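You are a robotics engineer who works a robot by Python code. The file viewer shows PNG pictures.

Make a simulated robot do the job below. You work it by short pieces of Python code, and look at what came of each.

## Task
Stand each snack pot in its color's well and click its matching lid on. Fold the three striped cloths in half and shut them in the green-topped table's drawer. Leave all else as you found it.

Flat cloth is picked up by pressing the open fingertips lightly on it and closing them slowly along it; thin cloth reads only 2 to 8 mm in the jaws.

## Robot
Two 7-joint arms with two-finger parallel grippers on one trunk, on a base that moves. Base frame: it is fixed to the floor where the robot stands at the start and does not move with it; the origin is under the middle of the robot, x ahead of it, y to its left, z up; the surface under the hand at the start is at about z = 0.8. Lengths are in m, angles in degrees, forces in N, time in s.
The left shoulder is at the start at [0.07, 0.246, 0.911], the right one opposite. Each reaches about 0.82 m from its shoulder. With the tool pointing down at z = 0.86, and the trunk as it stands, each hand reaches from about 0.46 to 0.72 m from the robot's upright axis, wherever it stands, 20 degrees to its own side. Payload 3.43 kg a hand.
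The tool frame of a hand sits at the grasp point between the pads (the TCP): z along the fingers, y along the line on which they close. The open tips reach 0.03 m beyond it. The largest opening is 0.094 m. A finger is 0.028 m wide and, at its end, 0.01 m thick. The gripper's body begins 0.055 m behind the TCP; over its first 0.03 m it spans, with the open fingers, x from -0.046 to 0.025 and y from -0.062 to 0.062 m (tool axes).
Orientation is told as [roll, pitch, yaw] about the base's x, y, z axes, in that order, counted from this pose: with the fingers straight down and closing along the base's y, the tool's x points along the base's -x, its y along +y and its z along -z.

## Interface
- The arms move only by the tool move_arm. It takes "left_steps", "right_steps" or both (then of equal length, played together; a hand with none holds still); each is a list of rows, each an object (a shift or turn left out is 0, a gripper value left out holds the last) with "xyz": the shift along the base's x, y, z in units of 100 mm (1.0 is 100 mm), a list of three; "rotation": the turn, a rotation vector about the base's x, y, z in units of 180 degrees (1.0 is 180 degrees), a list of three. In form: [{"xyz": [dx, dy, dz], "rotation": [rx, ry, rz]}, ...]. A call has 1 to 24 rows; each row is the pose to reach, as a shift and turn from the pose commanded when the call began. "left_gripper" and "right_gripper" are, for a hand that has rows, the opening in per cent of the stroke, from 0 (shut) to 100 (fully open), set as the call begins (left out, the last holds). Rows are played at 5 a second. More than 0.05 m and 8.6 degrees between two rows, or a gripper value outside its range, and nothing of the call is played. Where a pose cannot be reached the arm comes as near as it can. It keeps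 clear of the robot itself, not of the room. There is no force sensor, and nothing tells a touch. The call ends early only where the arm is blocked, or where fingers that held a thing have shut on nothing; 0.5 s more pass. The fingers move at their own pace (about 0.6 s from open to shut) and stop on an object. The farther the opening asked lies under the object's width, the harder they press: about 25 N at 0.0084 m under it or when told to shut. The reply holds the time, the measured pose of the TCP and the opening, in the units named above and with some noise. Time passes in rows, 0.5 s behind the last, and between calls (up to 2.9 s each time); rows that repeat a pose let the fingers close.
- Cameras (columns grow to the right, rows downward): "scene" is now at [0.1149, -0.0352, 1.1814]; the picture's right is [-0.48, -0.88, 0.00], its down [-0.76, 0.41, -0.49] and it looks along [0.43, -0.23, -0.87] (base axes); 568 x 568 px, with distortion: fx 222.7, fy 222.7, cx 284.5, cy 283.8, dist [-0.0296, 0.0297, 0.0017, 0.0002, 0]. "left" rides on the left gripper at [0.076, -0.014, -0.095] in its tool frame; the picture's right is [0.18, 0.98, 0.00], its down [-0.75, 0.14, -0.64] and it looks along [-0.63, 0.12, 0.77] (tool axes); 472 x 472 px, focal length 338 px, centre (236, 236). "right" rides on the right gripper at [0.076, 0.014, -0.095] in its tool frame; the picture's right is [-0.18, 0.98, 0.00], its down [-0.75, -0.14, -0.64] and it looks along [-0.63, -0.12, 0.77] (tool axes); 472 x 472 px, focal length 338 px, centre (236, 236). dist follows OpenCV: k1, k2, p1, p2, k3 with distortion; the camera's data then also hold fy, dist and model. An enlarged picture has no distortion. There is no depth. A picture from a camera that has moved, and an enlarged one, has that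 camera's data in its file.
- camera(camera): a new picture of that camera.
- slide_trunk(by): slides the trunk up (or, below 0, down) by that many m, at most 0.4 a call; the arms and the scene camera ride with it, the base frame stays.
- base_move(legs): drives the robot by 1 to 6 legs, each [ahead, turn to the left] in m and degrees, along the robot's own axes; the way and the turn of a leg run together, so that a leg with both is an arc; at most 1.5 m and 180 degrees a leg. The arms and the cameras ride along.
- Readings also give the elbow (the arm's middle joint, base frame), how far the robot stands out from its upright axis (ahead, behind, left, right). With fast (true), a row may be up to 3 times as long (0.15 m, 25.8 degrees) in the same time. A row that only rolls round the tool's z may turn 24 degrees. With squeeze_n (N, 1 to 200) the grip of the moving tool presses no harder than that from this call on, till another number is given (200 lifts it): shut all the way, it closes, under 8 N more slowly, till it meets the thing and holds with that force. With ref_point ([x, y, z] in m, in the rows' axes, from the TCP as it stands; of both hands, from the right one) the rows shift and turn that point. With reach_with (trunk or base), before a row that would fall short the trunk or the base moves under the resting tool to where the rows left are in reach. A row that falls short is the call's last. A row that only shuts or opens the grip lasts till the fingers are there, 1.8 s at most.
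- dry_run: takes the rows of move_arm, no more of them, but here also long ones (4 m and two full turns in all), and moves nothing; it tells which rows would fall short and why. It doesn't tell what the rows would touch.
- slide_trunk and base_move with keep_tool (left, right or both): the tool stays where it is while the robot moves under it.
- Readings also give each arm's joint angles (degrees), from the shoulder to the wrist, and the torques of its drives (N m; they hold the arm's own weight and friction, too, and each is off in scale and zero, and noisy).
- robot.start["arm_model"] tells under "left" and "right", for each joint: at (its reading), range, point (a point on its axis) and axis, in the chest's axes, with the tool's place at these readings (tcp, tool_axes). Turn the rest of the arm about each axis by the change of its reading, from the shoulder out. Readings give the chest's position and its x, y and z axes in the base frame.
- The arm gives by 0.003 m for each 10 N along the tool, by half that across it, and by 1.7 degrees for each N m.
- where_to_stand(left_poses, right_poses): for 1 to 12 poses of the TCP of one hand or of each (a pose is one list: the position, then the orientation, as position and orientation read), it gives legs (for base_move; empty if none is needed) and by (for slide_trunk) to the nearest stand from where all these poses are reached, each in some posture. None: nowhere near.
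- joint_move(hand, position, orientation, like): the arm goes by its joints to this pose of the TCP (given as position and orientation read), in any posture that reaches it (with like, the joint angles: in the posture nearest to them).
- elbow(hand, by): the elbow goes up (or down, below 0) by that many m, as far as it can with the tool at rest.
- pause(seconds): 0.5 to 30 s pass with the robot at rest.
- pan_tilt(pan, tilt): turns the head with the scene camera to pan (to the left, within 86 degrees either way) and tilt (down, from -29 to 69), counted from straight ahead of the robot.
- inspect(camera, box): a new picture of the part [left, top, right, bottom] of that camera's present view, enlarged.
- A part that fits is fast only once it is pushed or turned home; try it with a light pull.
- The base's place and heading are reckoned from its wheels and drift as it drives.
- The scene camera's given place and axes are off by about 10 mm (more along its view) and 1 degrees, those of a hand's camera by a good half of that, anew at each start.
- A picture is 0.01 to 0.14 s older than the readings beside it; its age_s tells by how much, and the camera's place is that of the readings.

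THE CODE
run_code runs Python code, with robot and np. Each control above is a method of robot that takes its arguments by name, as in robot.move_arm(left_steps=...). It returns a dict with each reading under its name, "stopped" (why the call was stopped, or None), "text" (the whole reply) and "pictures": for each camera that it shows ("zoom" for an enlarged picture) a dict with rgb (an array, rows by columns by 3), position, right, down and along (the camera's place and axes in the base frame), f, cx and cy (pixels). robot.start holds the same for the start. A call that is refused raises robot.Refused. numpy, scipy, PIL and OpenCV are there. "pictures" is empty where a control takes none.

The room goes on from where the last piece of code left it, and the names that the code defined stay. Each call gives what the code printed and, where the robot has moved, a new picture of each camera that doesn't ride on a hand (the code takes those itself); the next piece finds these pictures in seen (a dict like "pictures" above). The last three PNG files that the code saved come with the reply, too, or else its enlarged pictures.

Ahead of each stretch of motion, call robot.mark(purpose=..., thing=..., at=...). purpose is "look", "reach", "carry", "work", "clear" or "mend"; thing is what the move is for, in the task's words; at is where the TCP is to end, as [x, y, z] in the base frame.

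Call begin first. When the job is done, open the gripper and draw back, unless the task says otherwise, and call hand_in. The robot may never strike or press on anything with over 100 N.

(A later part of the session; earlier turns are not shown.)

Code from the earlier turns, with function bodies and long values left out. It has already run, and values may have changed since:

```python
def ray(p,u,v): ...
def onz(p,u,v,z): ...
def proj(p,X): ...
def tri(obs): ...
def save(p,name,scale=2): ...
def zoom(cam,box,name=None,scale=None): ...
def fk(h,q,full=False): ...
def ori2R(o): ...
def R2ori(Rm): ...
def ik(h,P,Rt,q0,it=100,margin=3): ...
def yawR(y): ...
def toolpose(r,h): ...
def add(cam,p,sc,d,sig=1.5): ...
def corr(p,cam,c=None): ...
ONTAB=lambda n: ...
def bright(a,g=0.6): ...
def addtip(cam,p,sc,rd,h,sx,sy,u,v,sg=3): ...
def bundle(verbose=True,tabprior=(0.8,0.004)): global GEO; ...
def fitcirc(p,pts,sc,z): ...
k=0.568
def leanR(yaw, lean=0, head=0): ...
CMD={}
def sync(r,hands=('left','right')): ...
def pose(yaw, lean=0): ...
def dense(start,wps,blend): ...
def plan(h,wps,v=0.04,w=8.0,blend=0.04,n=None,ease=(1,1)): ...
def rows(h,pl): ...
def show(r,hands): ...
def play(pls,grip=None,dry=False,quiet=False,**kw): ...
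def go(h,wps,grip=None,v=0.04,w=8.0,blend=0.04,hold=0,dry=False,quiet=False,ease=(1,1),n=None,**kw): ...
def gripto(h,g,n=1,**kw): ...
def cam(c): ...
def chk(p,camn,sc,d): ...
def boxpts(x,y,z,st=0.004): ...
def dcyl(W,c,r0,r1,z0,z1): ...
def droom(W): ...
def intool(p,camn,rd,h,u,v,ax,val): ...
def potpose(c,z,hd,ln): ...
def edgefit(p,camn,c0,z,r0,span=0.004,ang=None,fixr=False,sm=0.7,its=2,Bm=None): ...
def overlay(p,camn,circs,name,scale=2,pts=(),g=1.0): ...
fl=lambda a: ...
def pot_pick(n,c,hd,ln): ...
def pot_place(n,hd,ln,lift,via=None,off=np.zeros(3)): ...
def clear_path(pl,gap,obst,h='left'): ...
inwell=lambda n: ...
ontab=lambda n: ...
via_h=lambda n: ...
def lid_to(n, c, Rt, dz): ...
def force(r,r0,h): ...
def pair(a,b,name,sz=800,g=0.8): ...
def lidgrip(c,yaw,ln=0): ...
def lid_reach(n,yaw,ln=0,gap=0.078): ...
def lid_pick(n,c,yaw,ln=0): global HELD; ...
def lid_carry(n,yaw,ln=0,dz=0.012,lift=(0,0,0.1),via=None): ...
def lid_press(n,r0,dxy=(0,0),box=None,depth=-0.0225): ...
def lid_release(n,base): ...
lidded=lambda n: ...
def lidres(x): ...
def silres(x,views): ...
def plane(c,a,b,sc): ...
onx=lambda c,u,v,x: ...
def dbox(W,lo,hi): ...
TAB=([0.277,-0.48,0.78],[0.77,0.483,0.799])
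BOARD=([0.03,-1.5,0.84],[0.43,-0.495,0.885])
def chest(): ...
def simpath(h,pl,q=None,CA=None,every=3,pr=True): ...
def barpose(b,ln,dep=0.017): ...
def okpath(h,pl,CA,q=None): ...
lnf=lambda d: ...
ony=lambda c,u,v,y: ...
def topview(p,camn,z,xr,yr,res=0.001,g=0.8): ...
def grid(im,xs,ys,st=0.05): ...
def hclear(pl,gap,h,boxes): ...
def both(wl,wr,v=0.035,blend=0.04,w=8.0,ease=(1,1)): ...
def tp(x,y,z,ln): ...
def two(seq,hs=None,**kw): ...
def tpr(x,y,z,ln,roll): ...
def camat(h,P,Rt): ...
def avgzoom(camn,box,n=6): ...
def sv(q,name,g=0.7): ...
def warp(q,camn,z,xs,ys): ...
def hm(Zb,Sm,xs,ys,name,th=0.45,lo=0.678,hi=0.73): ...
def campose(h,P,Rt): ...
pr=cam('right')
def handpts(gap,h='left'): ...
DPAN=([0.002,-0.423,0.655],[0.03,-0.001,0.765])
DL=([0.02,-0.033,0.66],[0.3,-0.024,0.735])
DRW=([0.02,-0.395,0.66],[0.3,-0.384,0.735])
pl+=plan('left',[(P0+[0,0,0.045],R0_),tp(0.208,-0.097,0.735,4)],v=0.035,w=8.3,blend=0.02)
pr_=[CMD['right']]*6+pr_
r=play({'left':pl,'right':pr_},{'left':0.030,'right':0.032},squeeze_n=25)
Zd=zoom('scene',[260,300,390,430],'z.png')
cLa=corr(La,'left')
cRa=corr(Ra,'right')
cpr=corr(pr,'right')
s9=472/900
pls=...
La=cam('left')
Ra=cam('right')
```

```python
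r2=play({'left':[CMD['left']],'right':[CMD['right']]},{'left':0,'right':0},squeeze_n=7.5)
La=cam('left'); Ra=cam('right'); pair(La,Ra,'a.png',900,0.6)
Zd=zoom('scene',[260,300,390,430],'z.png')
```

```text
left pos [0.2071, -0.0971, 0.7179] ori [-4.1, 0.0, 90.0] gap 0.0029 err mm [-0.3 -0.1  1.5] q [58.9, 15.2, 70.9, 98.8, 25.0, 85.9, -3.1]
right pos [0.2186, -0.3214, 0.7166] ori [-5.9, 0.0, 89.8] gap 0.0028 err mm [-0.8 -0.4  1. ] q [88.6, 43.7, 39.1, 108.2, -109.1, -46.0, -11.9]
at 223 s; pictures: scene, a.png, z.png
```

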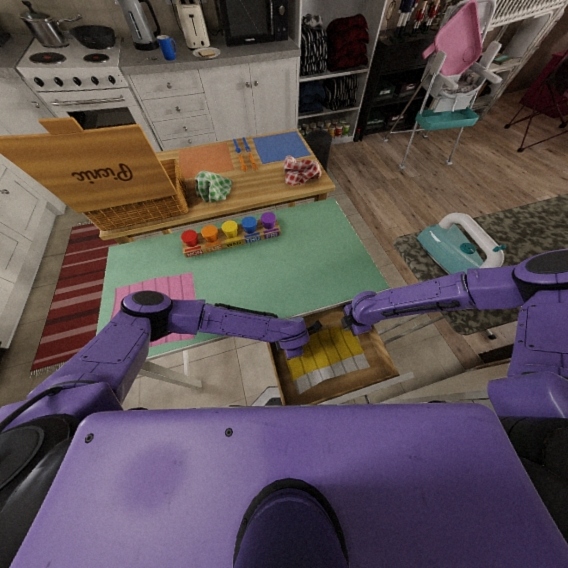

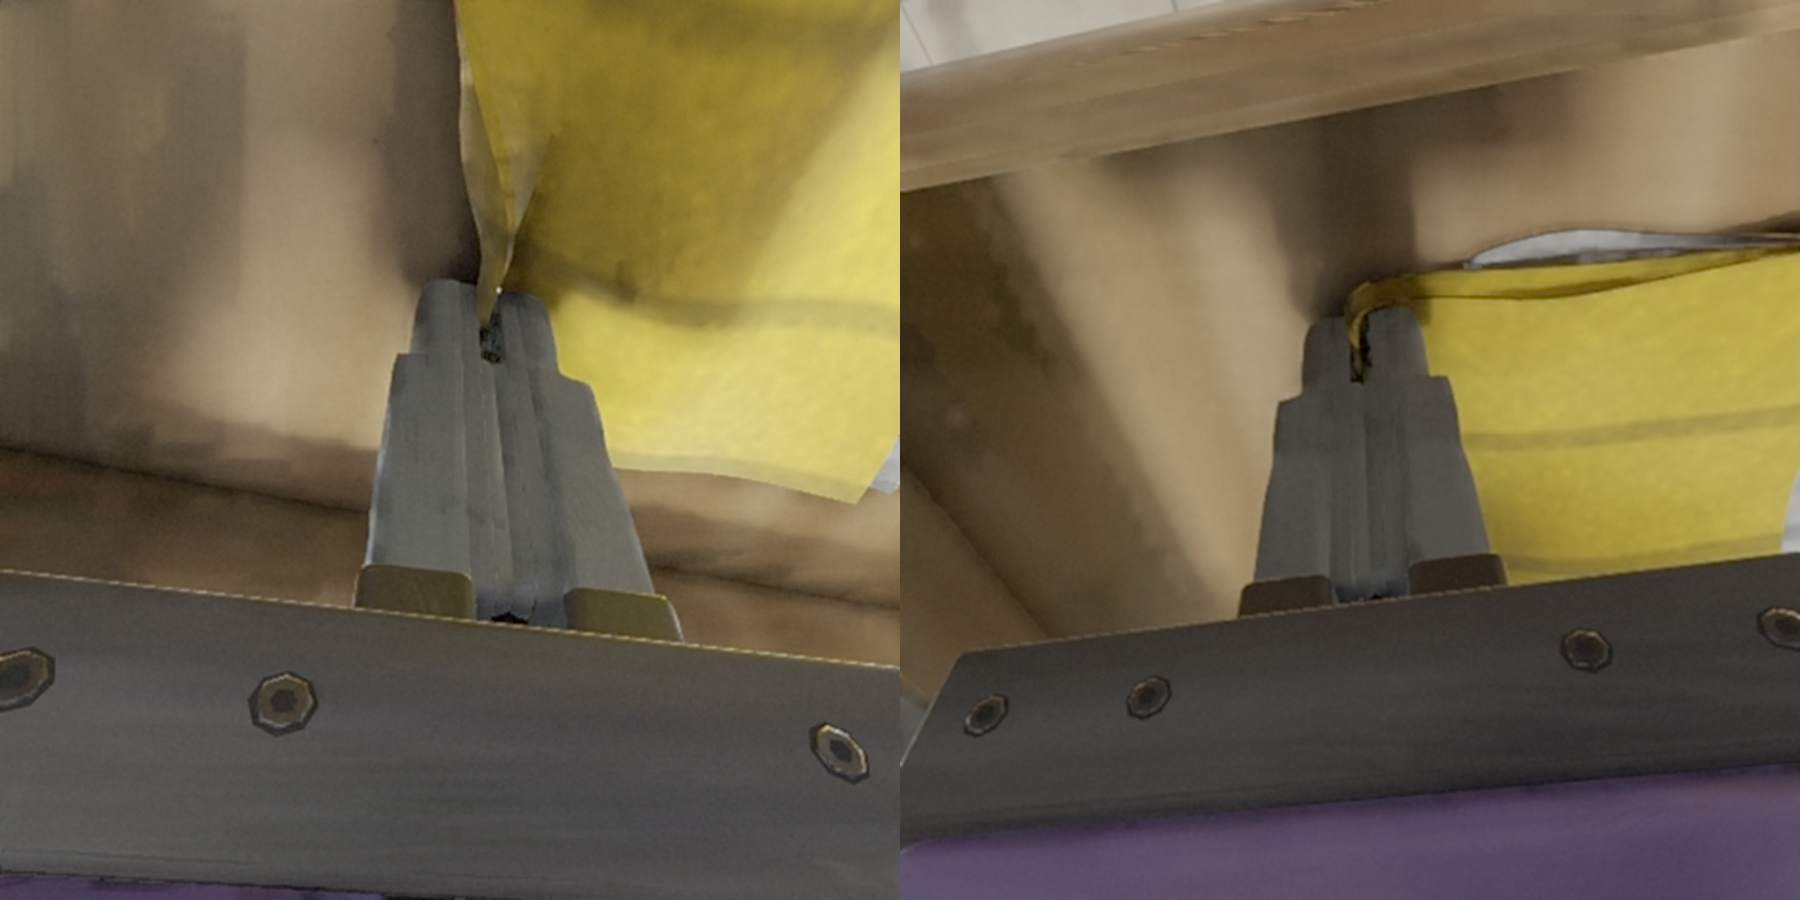

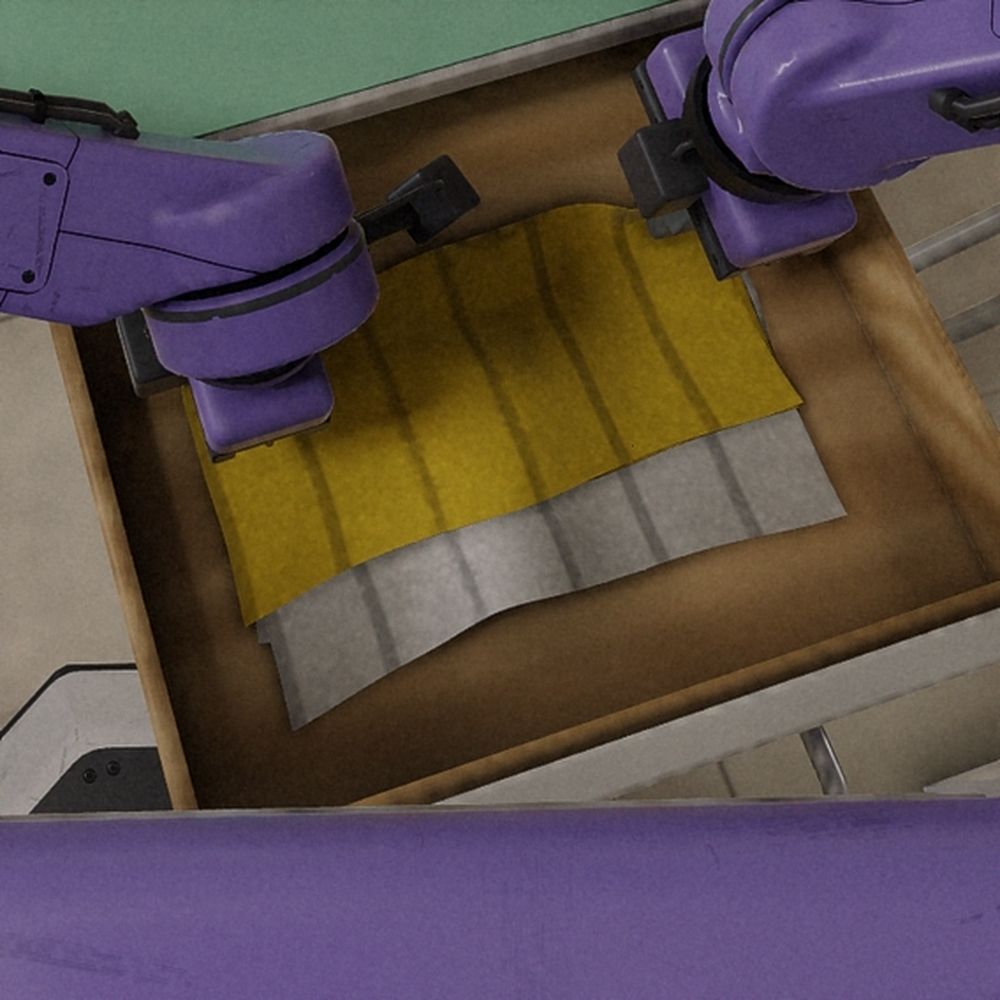

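```python
wl=[tp(0.198,-0.095,0.74,2),tp(0.155,-0.091,0.80,-3),tp(0.125,-0.090,0.835,-6)]
wr=[tp(0.204,-0.323,0.74,3),tp(0.155,-0.326,0.80,-3),tp(0.125,-0.327,0.835,-6)]
pls=both(wl,wr,v=0.028,blend=0.03)
print(len(pls['left']),okpath('left',pls['left'],chest()),okpath('right',pls['right'],chest()),hclear(pls['left'],0.003,'left',[TAB]),hclear(pls['right'],0.003,'right',[TAB,BOARD]))
robot.mark(purpose='mend',thing='yellow striped cloth',at=pls['left'][-1][0].tolist())
r3=play(pls,squeeze_n=25)
La=cam('left'); Ra=cam('right'); pair(La,Ra,'a.png',900,0.6)
Zd=zoom('scene',[260,300,390,430],'z.png')
```

```text
8 (True, array([ 60.,  16.,  71., 101.,  26.,  87.,  -3.]), array([ 68.,  18.,  80., 122.,  37., 102.,   0.])) (True, array([  91.,   45.,   28.,  111., -107.,  -72.,  -19.]), array([121.,  64.,  39., 137., -81., -47., -13.])) [20] [11, 60]
left pos [0.128, -0.0907, 0.8666] ori [5.8, 0.1, 90.1] gap 0.0026 err mm [-0.1 -0.7  1.8] q [68.4, 17.4, 80.3, 122.3, 37.0, 102.2, 0.7]
right pos [0.1283, -0.3267, 0.8656] ori [5.9, -0.3, 89.9] gap 0.0026 err mm [0.2 0.3 0.8] q [120.8, 65.1, 28.4, 136.7, -80.7, -72.7, -18.6]
at 226 s; pictures: scene, a.png, z.png
```

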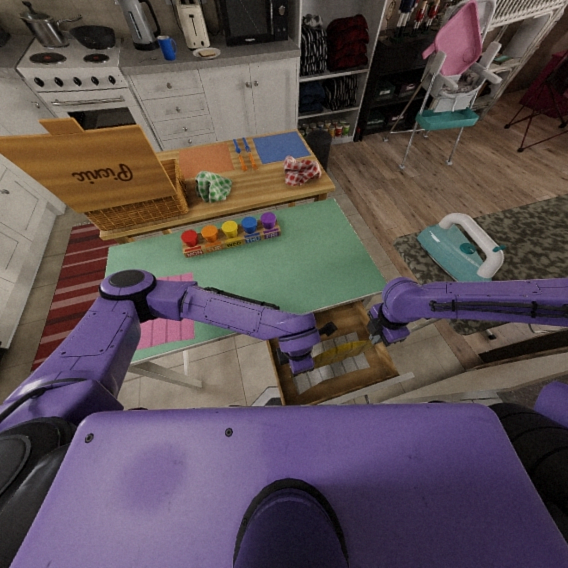

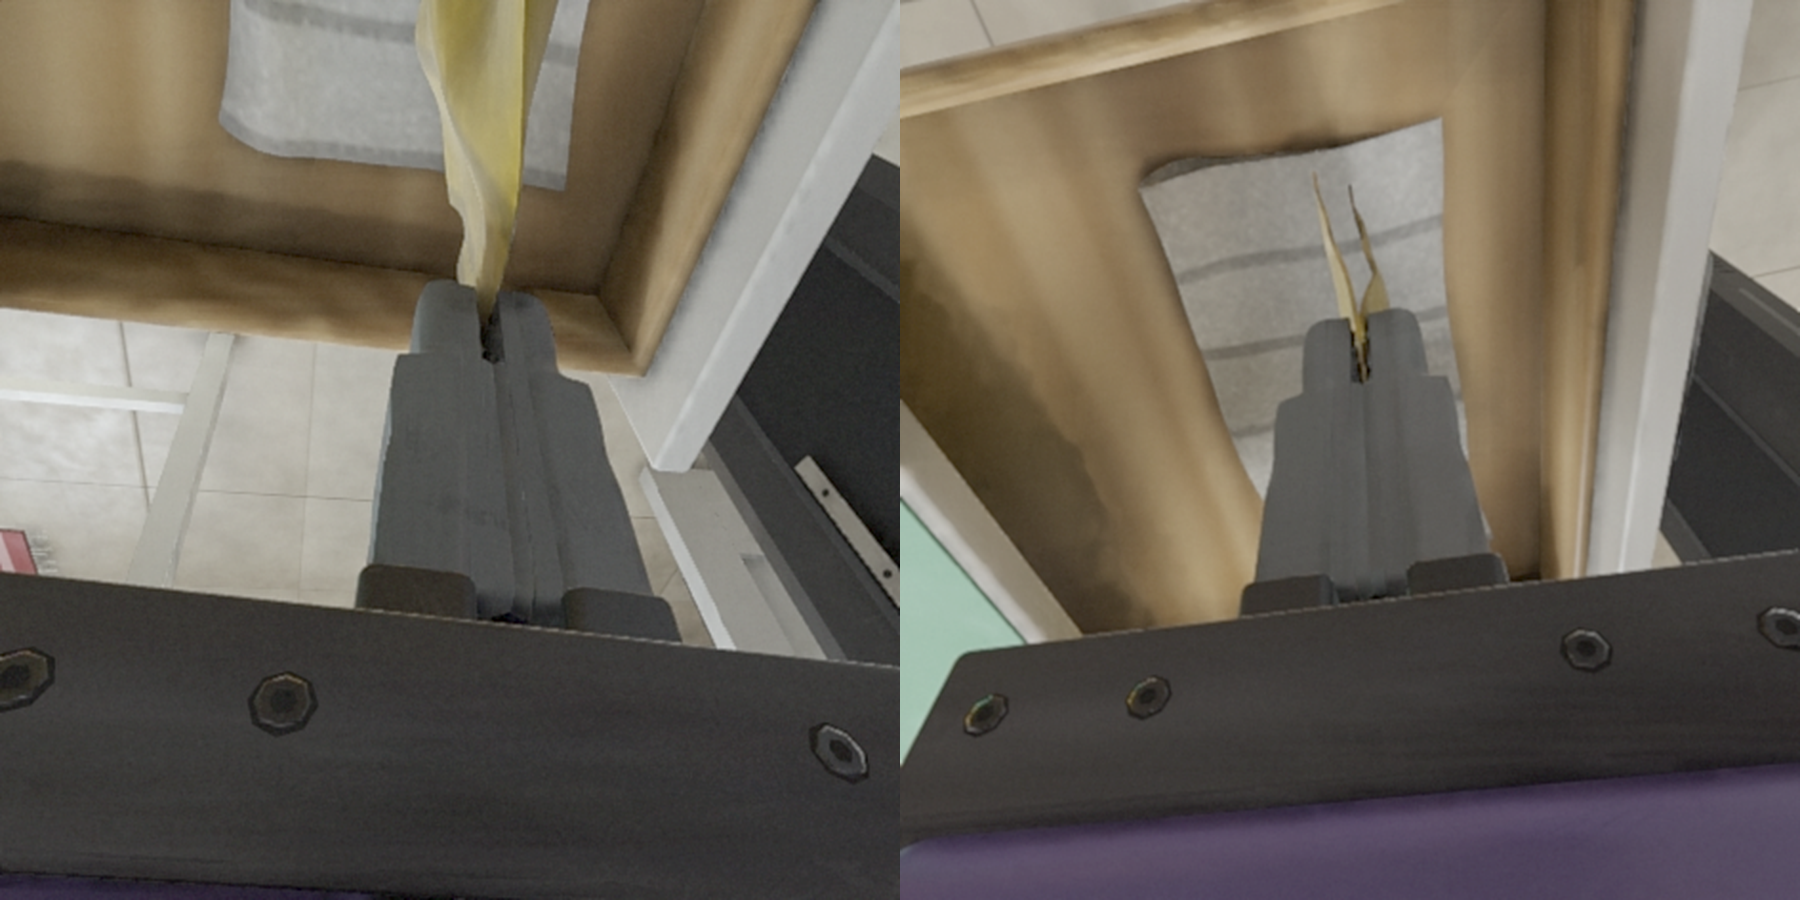

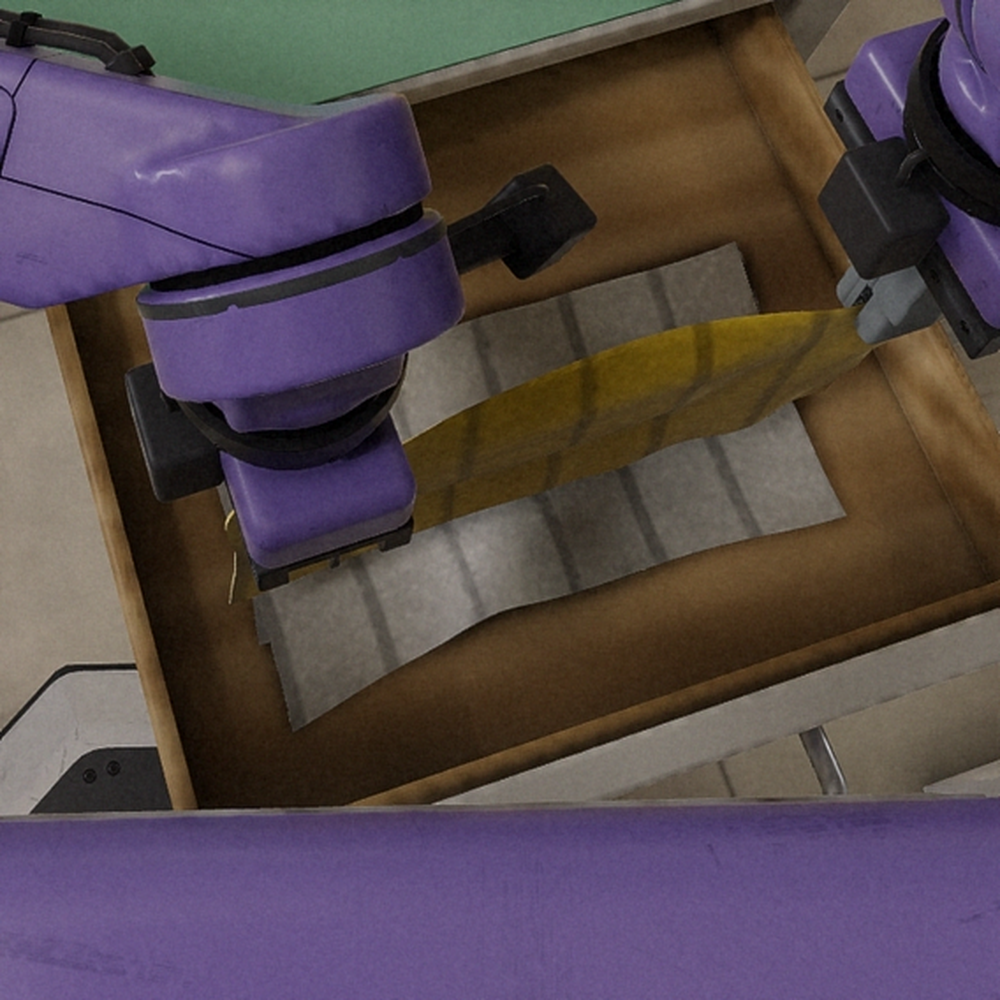

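```python
Zl=zoom('left',[170,0,340,170]); Zr=zoom('right',[160,60,310,210]); pair(Zl,Zr,'a.png',900,0.7)
Zs=avgzoom('scene',[275,350,325,400],6); sv(Zs,'b.png',0.55)
Zs2=avgzoom('scene',[300,320,380,400],6); sv(Zs2,'c.png',0.6)
```

```text
at 227 s; pictures: a.png, b.png, c.png
```

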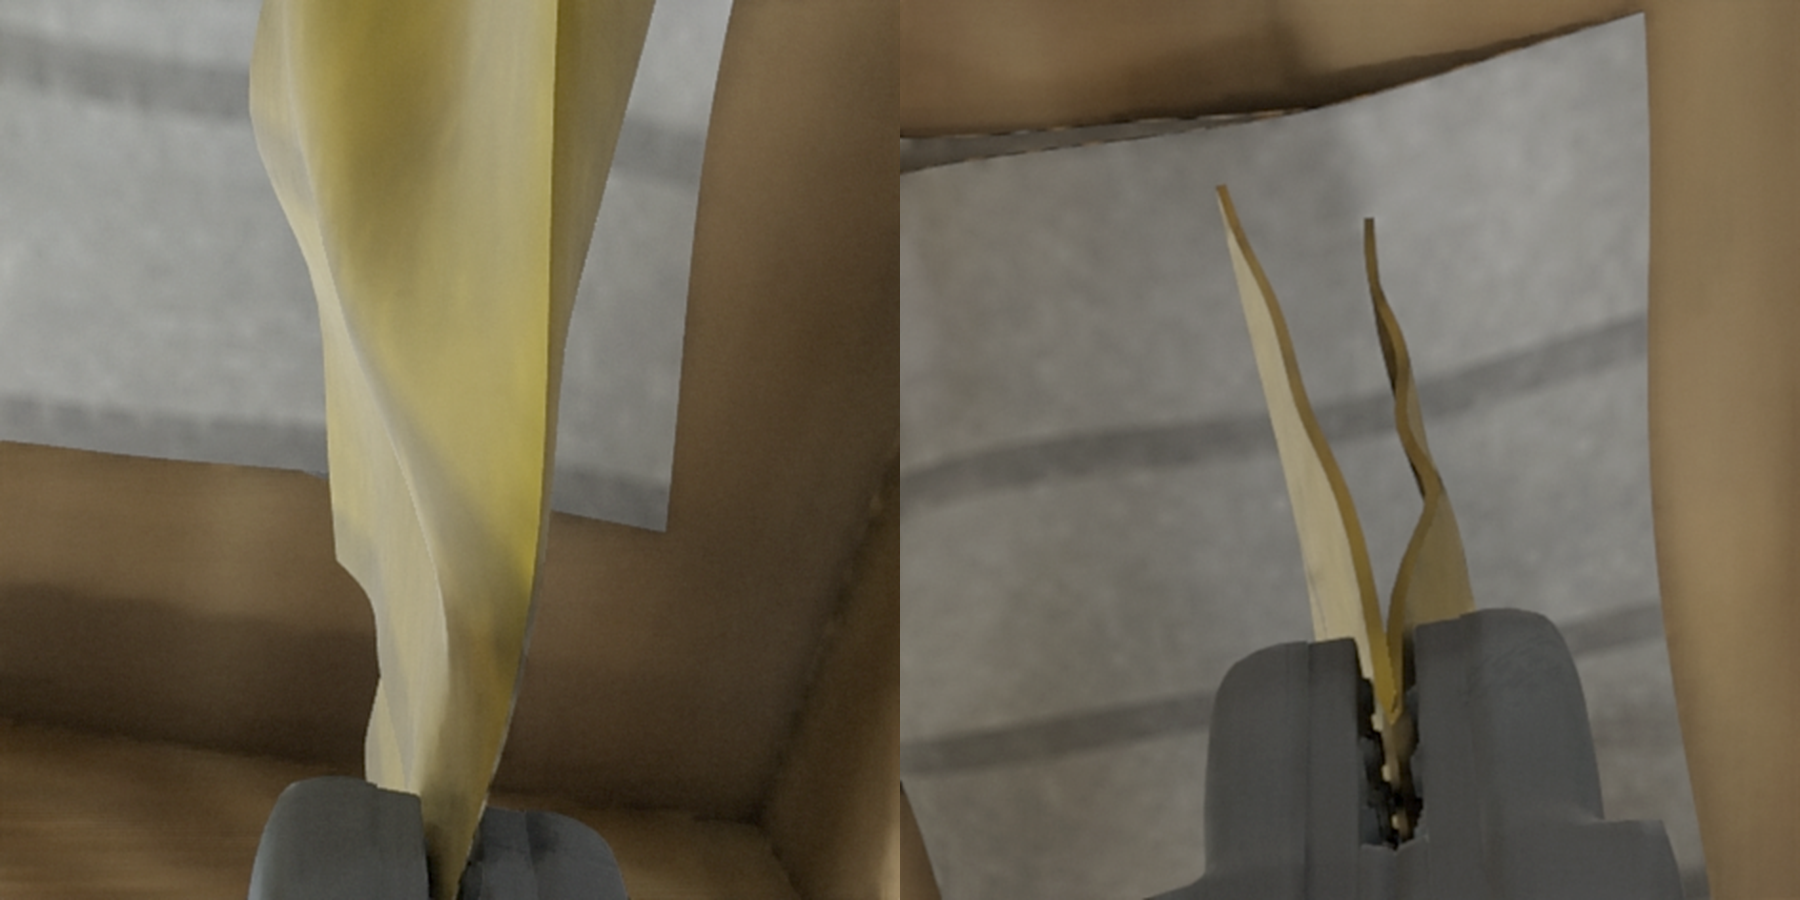

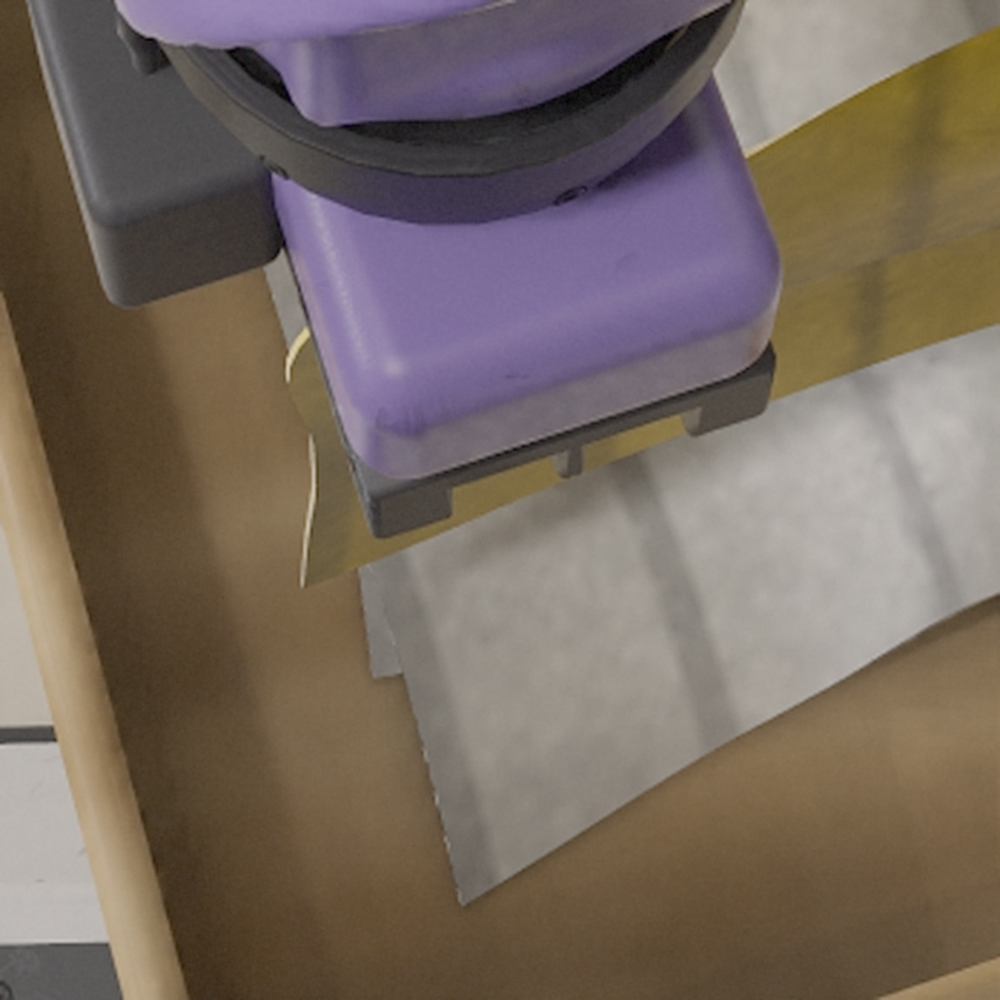

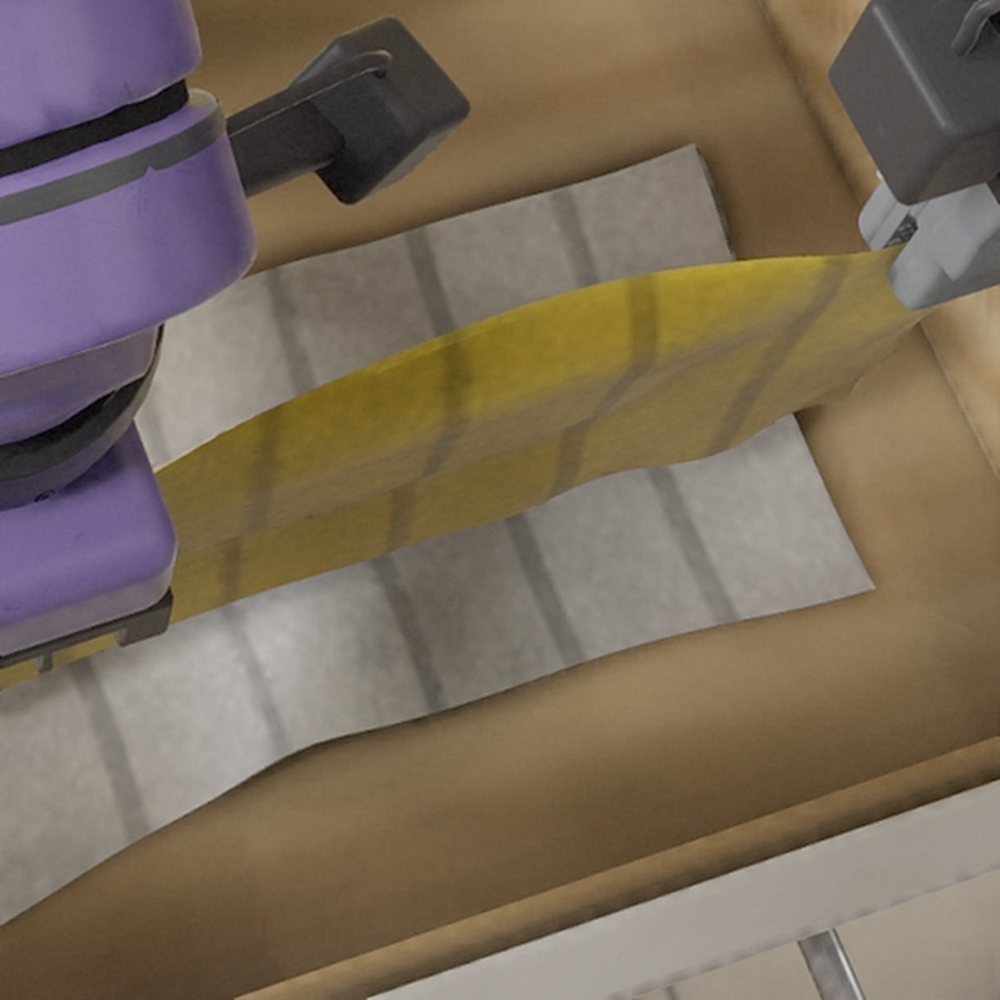

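```python
cZl=corr(Zl,'left'); cZs=corr(Zs,'scene'); cZr=corr(Zr,'right')
for z in (0.715,0.725,0.735): print(z,'far L',onz(cZl,337*s9,560*s9,z),'near L',onz(cZs,302*k,587*k,z),'far R',onz(cZr,322*s9,186*s9,z),'near R',onz(cZr,470*s9,218*s9,z))
seq=[(0.092,0.826,-14),(0.088,0.808,-14),(0.135,0.783,-10),(0.165,0.755,-5),(0.197,0.720,1),(0.221,0.698,6)]
HSY=0.1185; YC=-0.2085
pls=both([tp(x,YC+HSY,z,ln) for x,z,ln in seq],[tp(x,YC-HSY,z,ln) for x,z,ln in seq],v=0.02,blend=0.012)
print(len(pls['left']),okpath('left',pls['left'],chest()),okpath('right',pls['right'],chest()),hclear(pls['left'],0.03,'left',[TAB,DPAN,DL]),hclear(pls['right'],0.03,'right',[TAB,DPAN,DRW,BOARD]))
for P,Rt in pls['right']: print((P+0.03*Rt[:,2]).round(3),end=' ')
d=play(pls,dry=True)
```

```text
0.715 far L [ 0.1165 -0.0775  0.715 ] near L [ 0.1083 -0.0671  0.715 ] far R [ 0.1307 -0.3385  0.715 ] near R [ 0.1142 -0.3311  0.715 ]
0.725 far L [ 0.1181 -0.0809  0.725 ] near L [ 0.1071 -0.0666  0.725 ] far R [ 0.1306 -0.3413  0.725 ] near R [ 0.1148 -0.3342  0.725 ]
0.735 far L [ 0.1197 -0.0843  0.735 ] near L [ 0.1059 -0.0662  0.735 ] far R [ 0.1305 -0.3441  0.735 ] near R [ 0.1154 -0.3374  0.735 ]
12 (True, array([ 61.,  17.,  71., 101.,  24.,  87.,  -5.]), array([ 66.,  19.,  81., 122.,  41., 101.,   0.])) (True, array([  90.,   46.,   27.,  110., -108.,  -75.,  -21.]), array([120.,  64.,  39., 136., -75., -47., -14.])) [9, 61, 43] [9, 61, 43, 58]
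[ 0.113 -0.327  0.832] [ 0.093 -0.327  0.823] [ 0.094 -0.327  0.806] [ 0.112 -0.327  0.795] [ 0.13  -0.327  0.786] [ 0.146 -0.327  0.773] [ 0.161 -0.327  0.758] [ 0.175 -0.327  0.744] [ 0.189 -0.327  0.728] [ 0.204 -0.327  0.714] [ 0.216 -0.327  0.703] [ 0.221 -0.327  0.698] dry 12 rows: every row is in reach
at 227 s; pictures: scene
```

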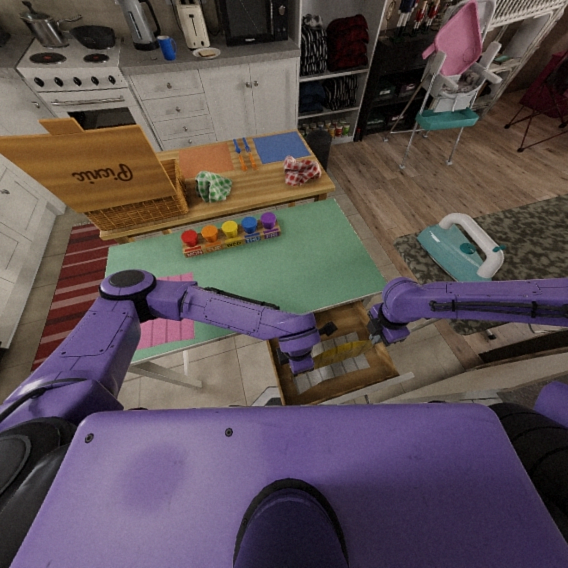

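```python
robot.mark(purpose='mend',thing='yellow striped cloth',at=pls['left'][-1][0].tolist())
r4=play(pls)
La=cam('left'); Ra=cam('right'); pair(La,Ra,'a.png',900,0.6)
Zd=zoom('scene',[260,300,390,430],'z.png')
```

```text
left pos [0.2177, -0.0907, 0.7292] ori [-6.1, 0.0, 90.2] gap 0.0026 err mm [-0.2 -0.7  1.4] q [61.0, 16.8, 70.5, 101.4, 23.8, 87.3, -2.5]
right pos [0.217, -0.327, 0.7288] ori [-6.1, -0.4, 90.2] gap 0.0026 err mm [-0.9 -0.   1. ] q [90.7, 46.2, 38.8, 110.4, -108.0, -46.5, -14.0]
at 230 s; pictures: scene, a.png, z.png
```

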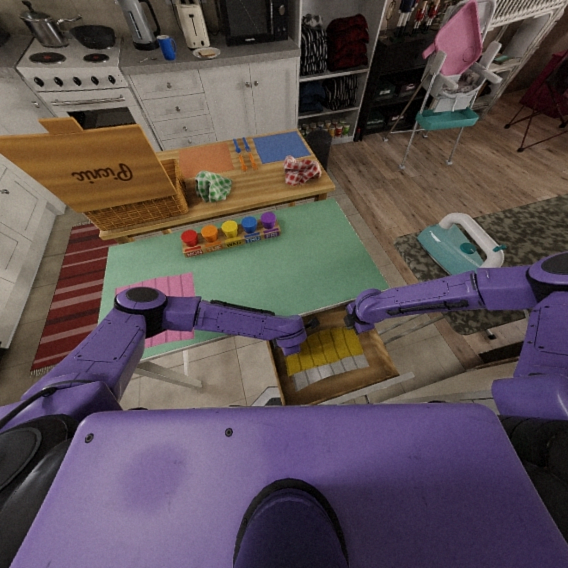

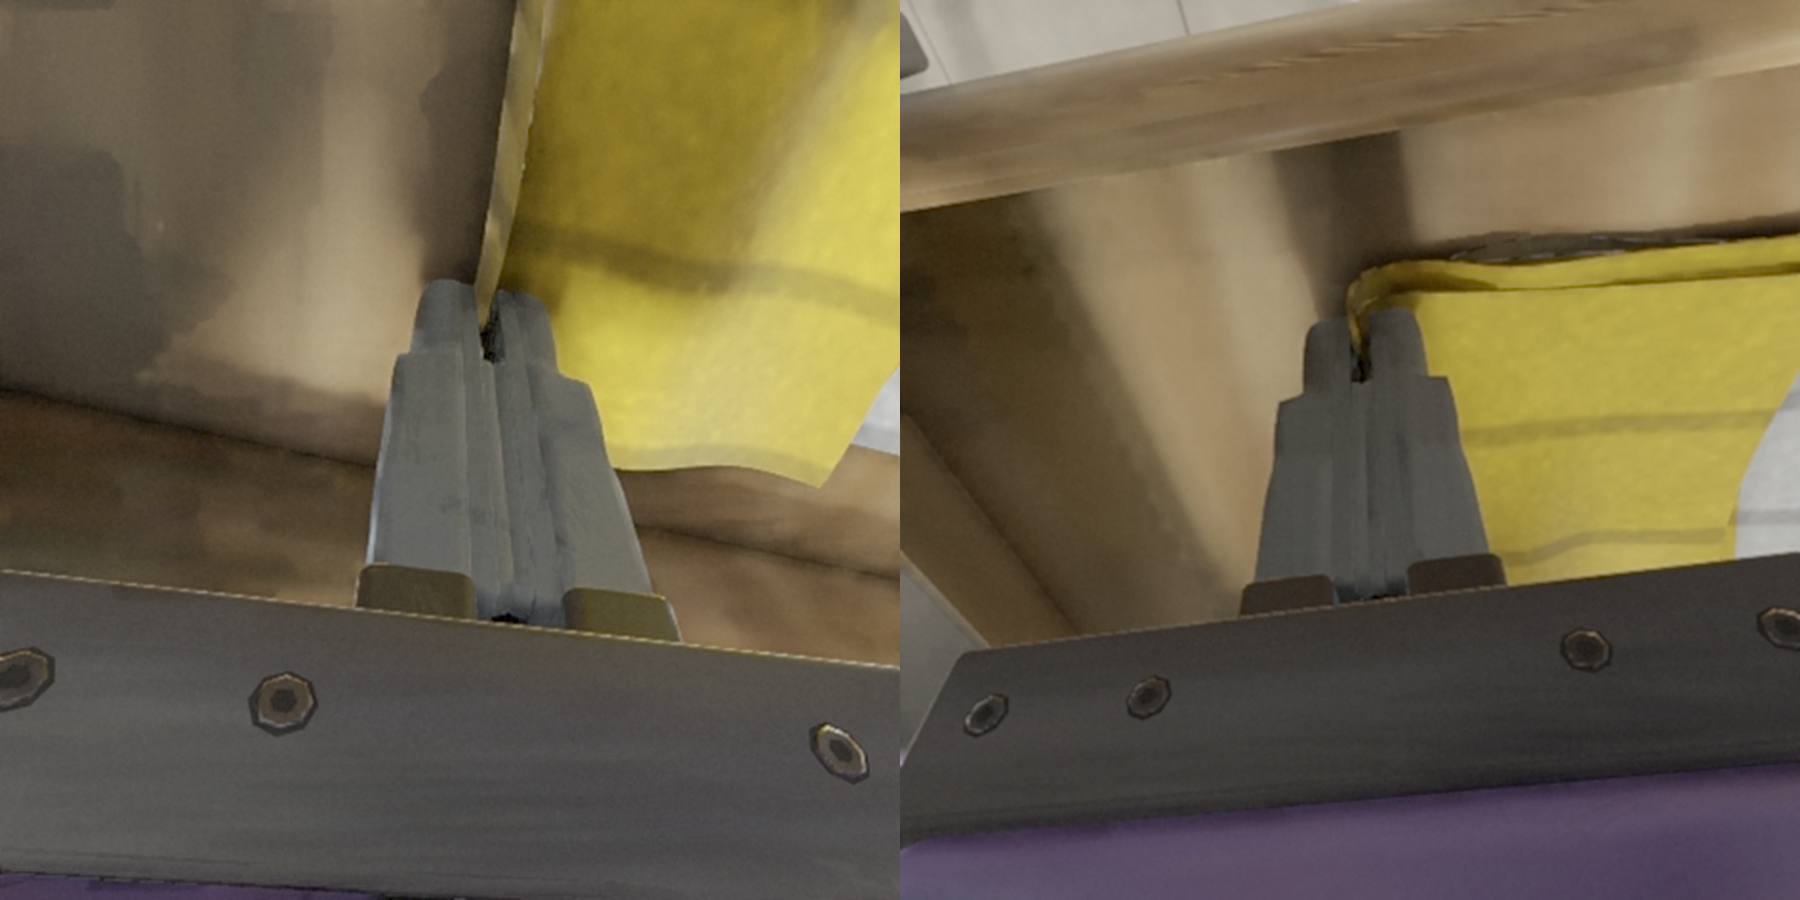

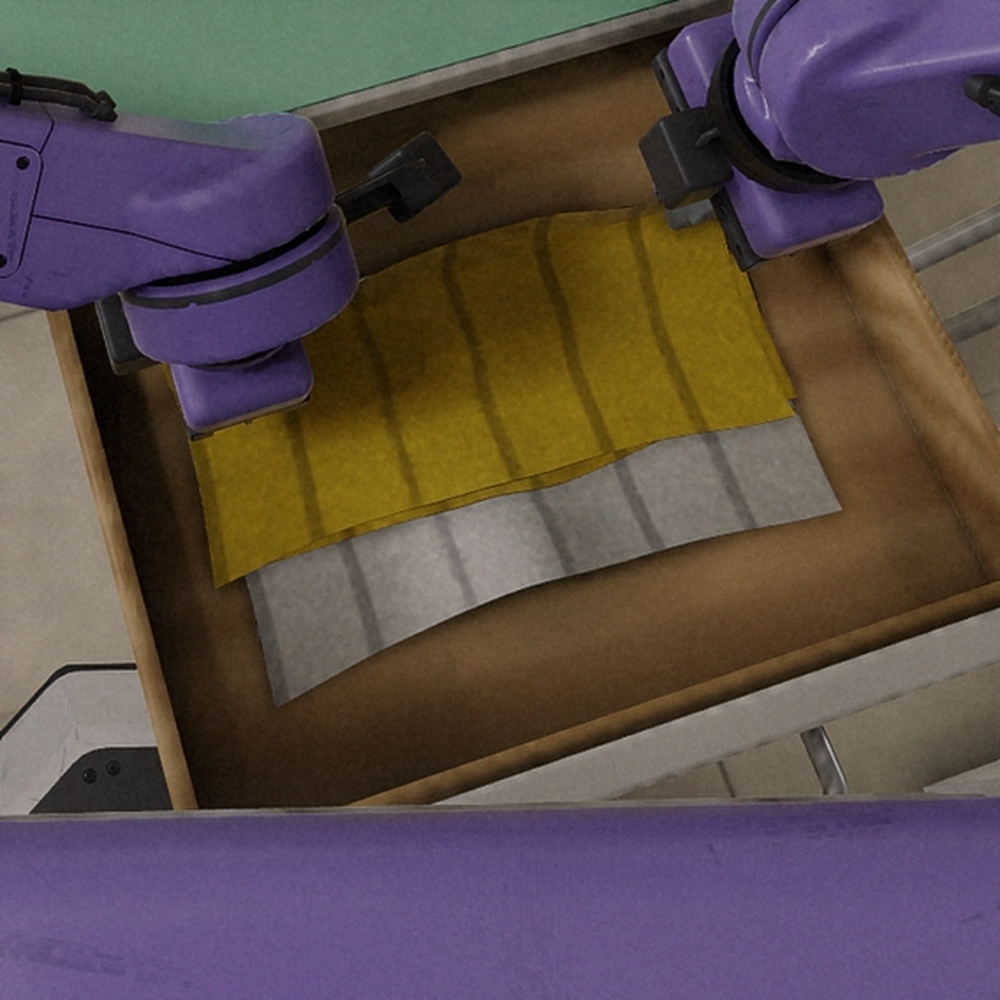

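```python
robot.mark(purpose='clear',thing='yellow striped cloth',at=[0.22,-0.09,0.88])
hold={h:[CMD[h]]*2 for h in CMD}
pls=both([tp(0.221,-0.09,0.745,6),tp(0.225,-0.09,0.85,0)],[tp(0.221,-0.327,0.745,6),tp(0.225,-0.32,0.85,0)],v=0.035,blend=0.02)
pls={h:hold[h]+pls[h] for h in pls}
print(hclear(pls['left'],0.024,'left',[TAB]),hclear(pls['right'],0.024,'right',[TAB,BOARD]))
r5=play(pls,{'left':0.024,'right':0.024})
La=cam('left'); Ra=cam('right'); pair(La,Ra,'a.png',900,0.6)
Zd=zoom('scene',[260,300,390,430],'z.png')
```

```text
[9] [9, 58]
left pos [0.2244, -0.0902, 0.8815] ori [-0.2, 0.2, 90.2] gap 0.0236 err mm [-0.6 -0.2  1.5] q [75.1, 23.0, 82.0, 116.5, 40.0, 101.1, -10.1]
right pos [0.2245, -0.32, 0.8814] ori [-0.1, -0.1, 90.1] gap 0.0236 err mm [-0.5  0.   1.4] q [116.0, 52.5, 39.4, 123.9, -74.6, -66.9, -22.1]
at 233 s; pictures: scene, a.png, z.png
```

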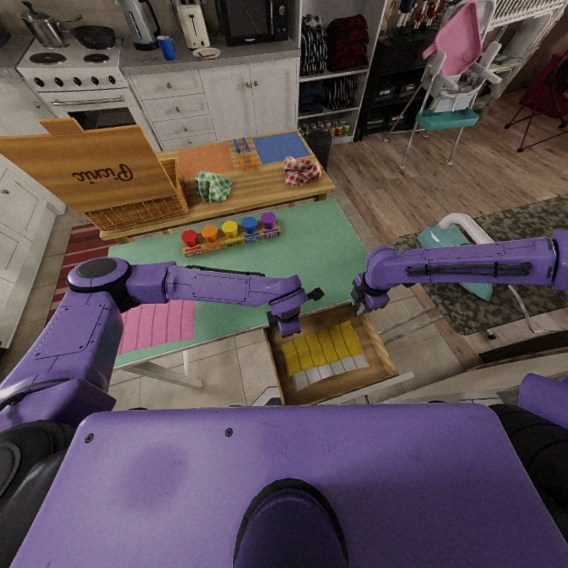

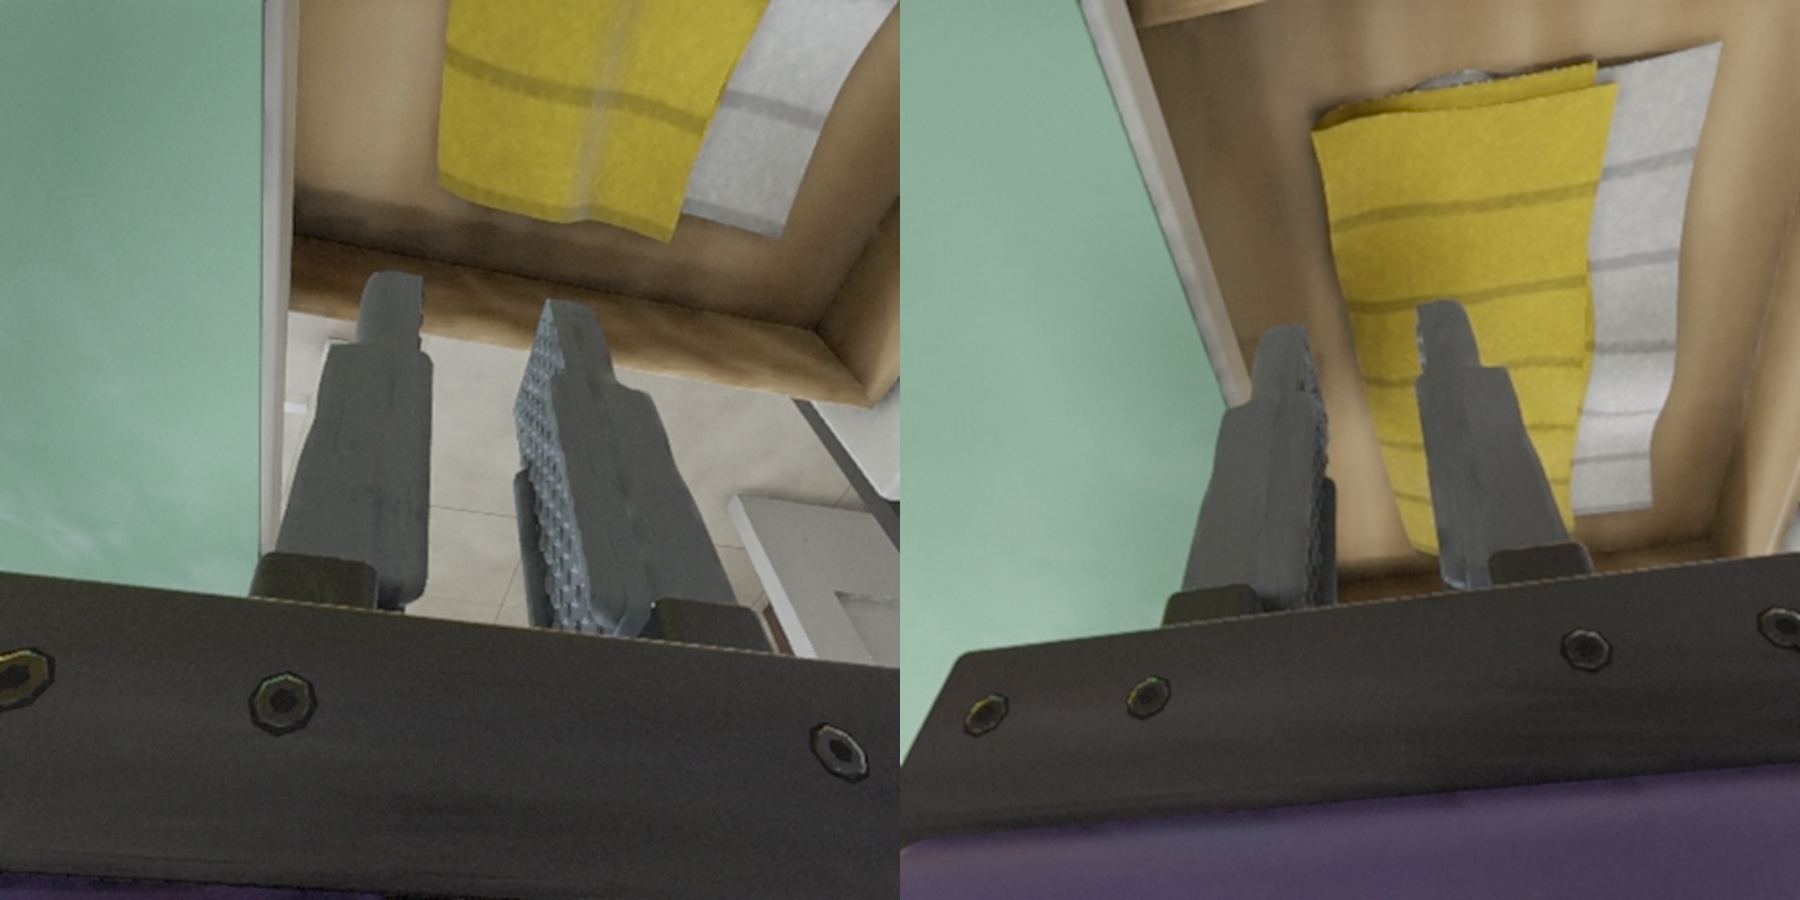

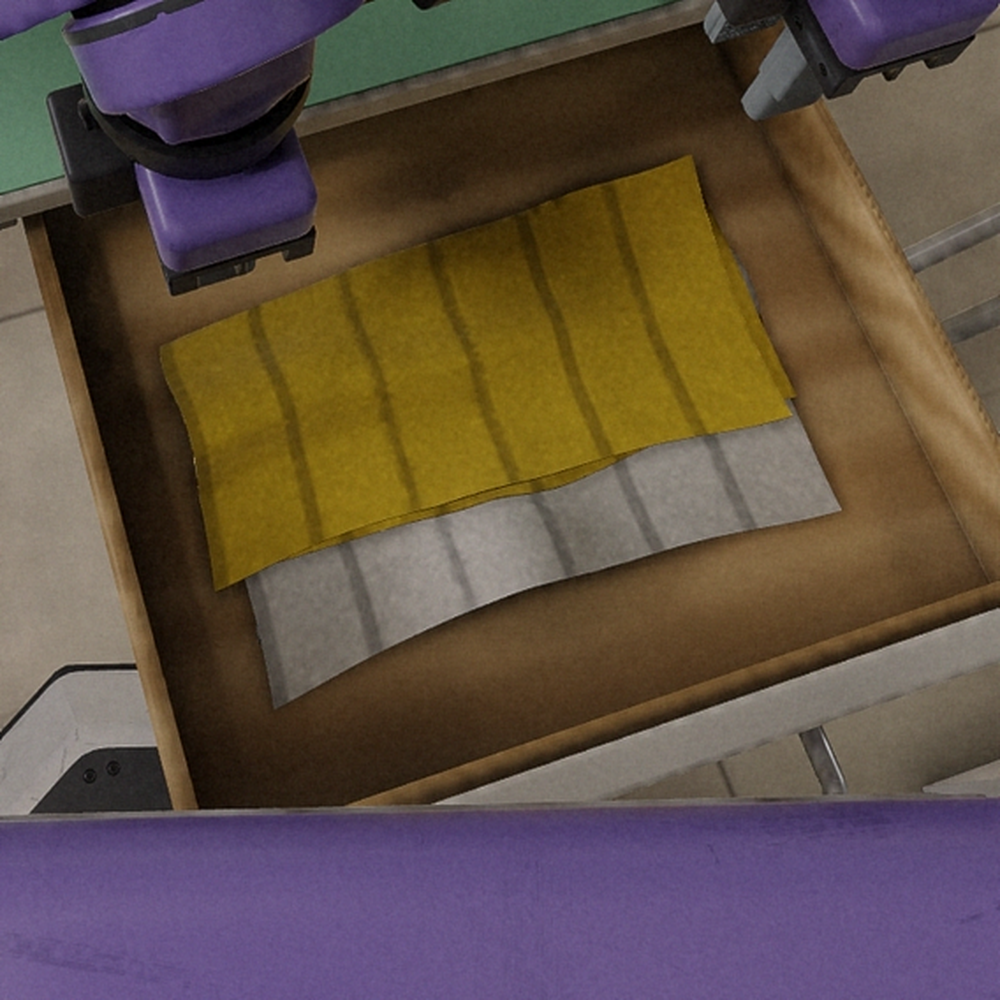

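```python
Zw=avgzoom('scene',[280,365,320,405],5); sv(Zw,'b.png',0.6)
cW=corr(Zw,'scene')
robot.mark(purpose='reach',thing='pink striped cloth',at=[0.227,0.083,0.88])
r=robot.base_move(legs=[[0,30]]); sync(r); print(r['stopped']); print(r['text'])
S8=cam('scene'); save(S8,'s.png')
```

```text
None
clock: 234.9
left_position: [0.2271, 0.0821, 0.881]
left_orientation: [-0.2, 0.2, 120.1]
left_finger_gap: 0.0236
left_joint angles: [75.1, 22.9, 82.0, 116.4, 40.0, 101.0, -10.1]
left_joint torques: [13.13, -0.45, 7.73, 1.65, -0.02, 0.24, -0.01]
left_elbow: [0.147, 0.406, 1.116]
right_position: [0.341, -0.1173, 0.8807]
right_orientation: [-0.1, -0.1, 119.9]
right_finger_gap: 0.0236
right_joint angles: [116.0, 52.5, 39.3, 123.9, -74.7, -66.8, -22.1]
right_joint torques: [11.43, -3.32, 8.34, 0.44, -0.13, -0.11, 0.15]
right_elbow: [0.261, -0.387, 1.254]
trunk travel left (down, up): [-0.771, 0.069]
robot x, y, heading: [-0.0994, 0.0021, 14.0]
stands out: [0.45, 0.27, 0.39, 0.54]
chest position: [-0.0979, 0.0, 1.1909]
chest axes: [[0.9688, 0.2478, -0.0001], [-0.2478, 0.9688, 0.0005], [0.0002, -0.0005, 1.0]]
head pan, tilt: [0.0, 60.0]
at 235 s; pictures: scene, b.png, s.png
```

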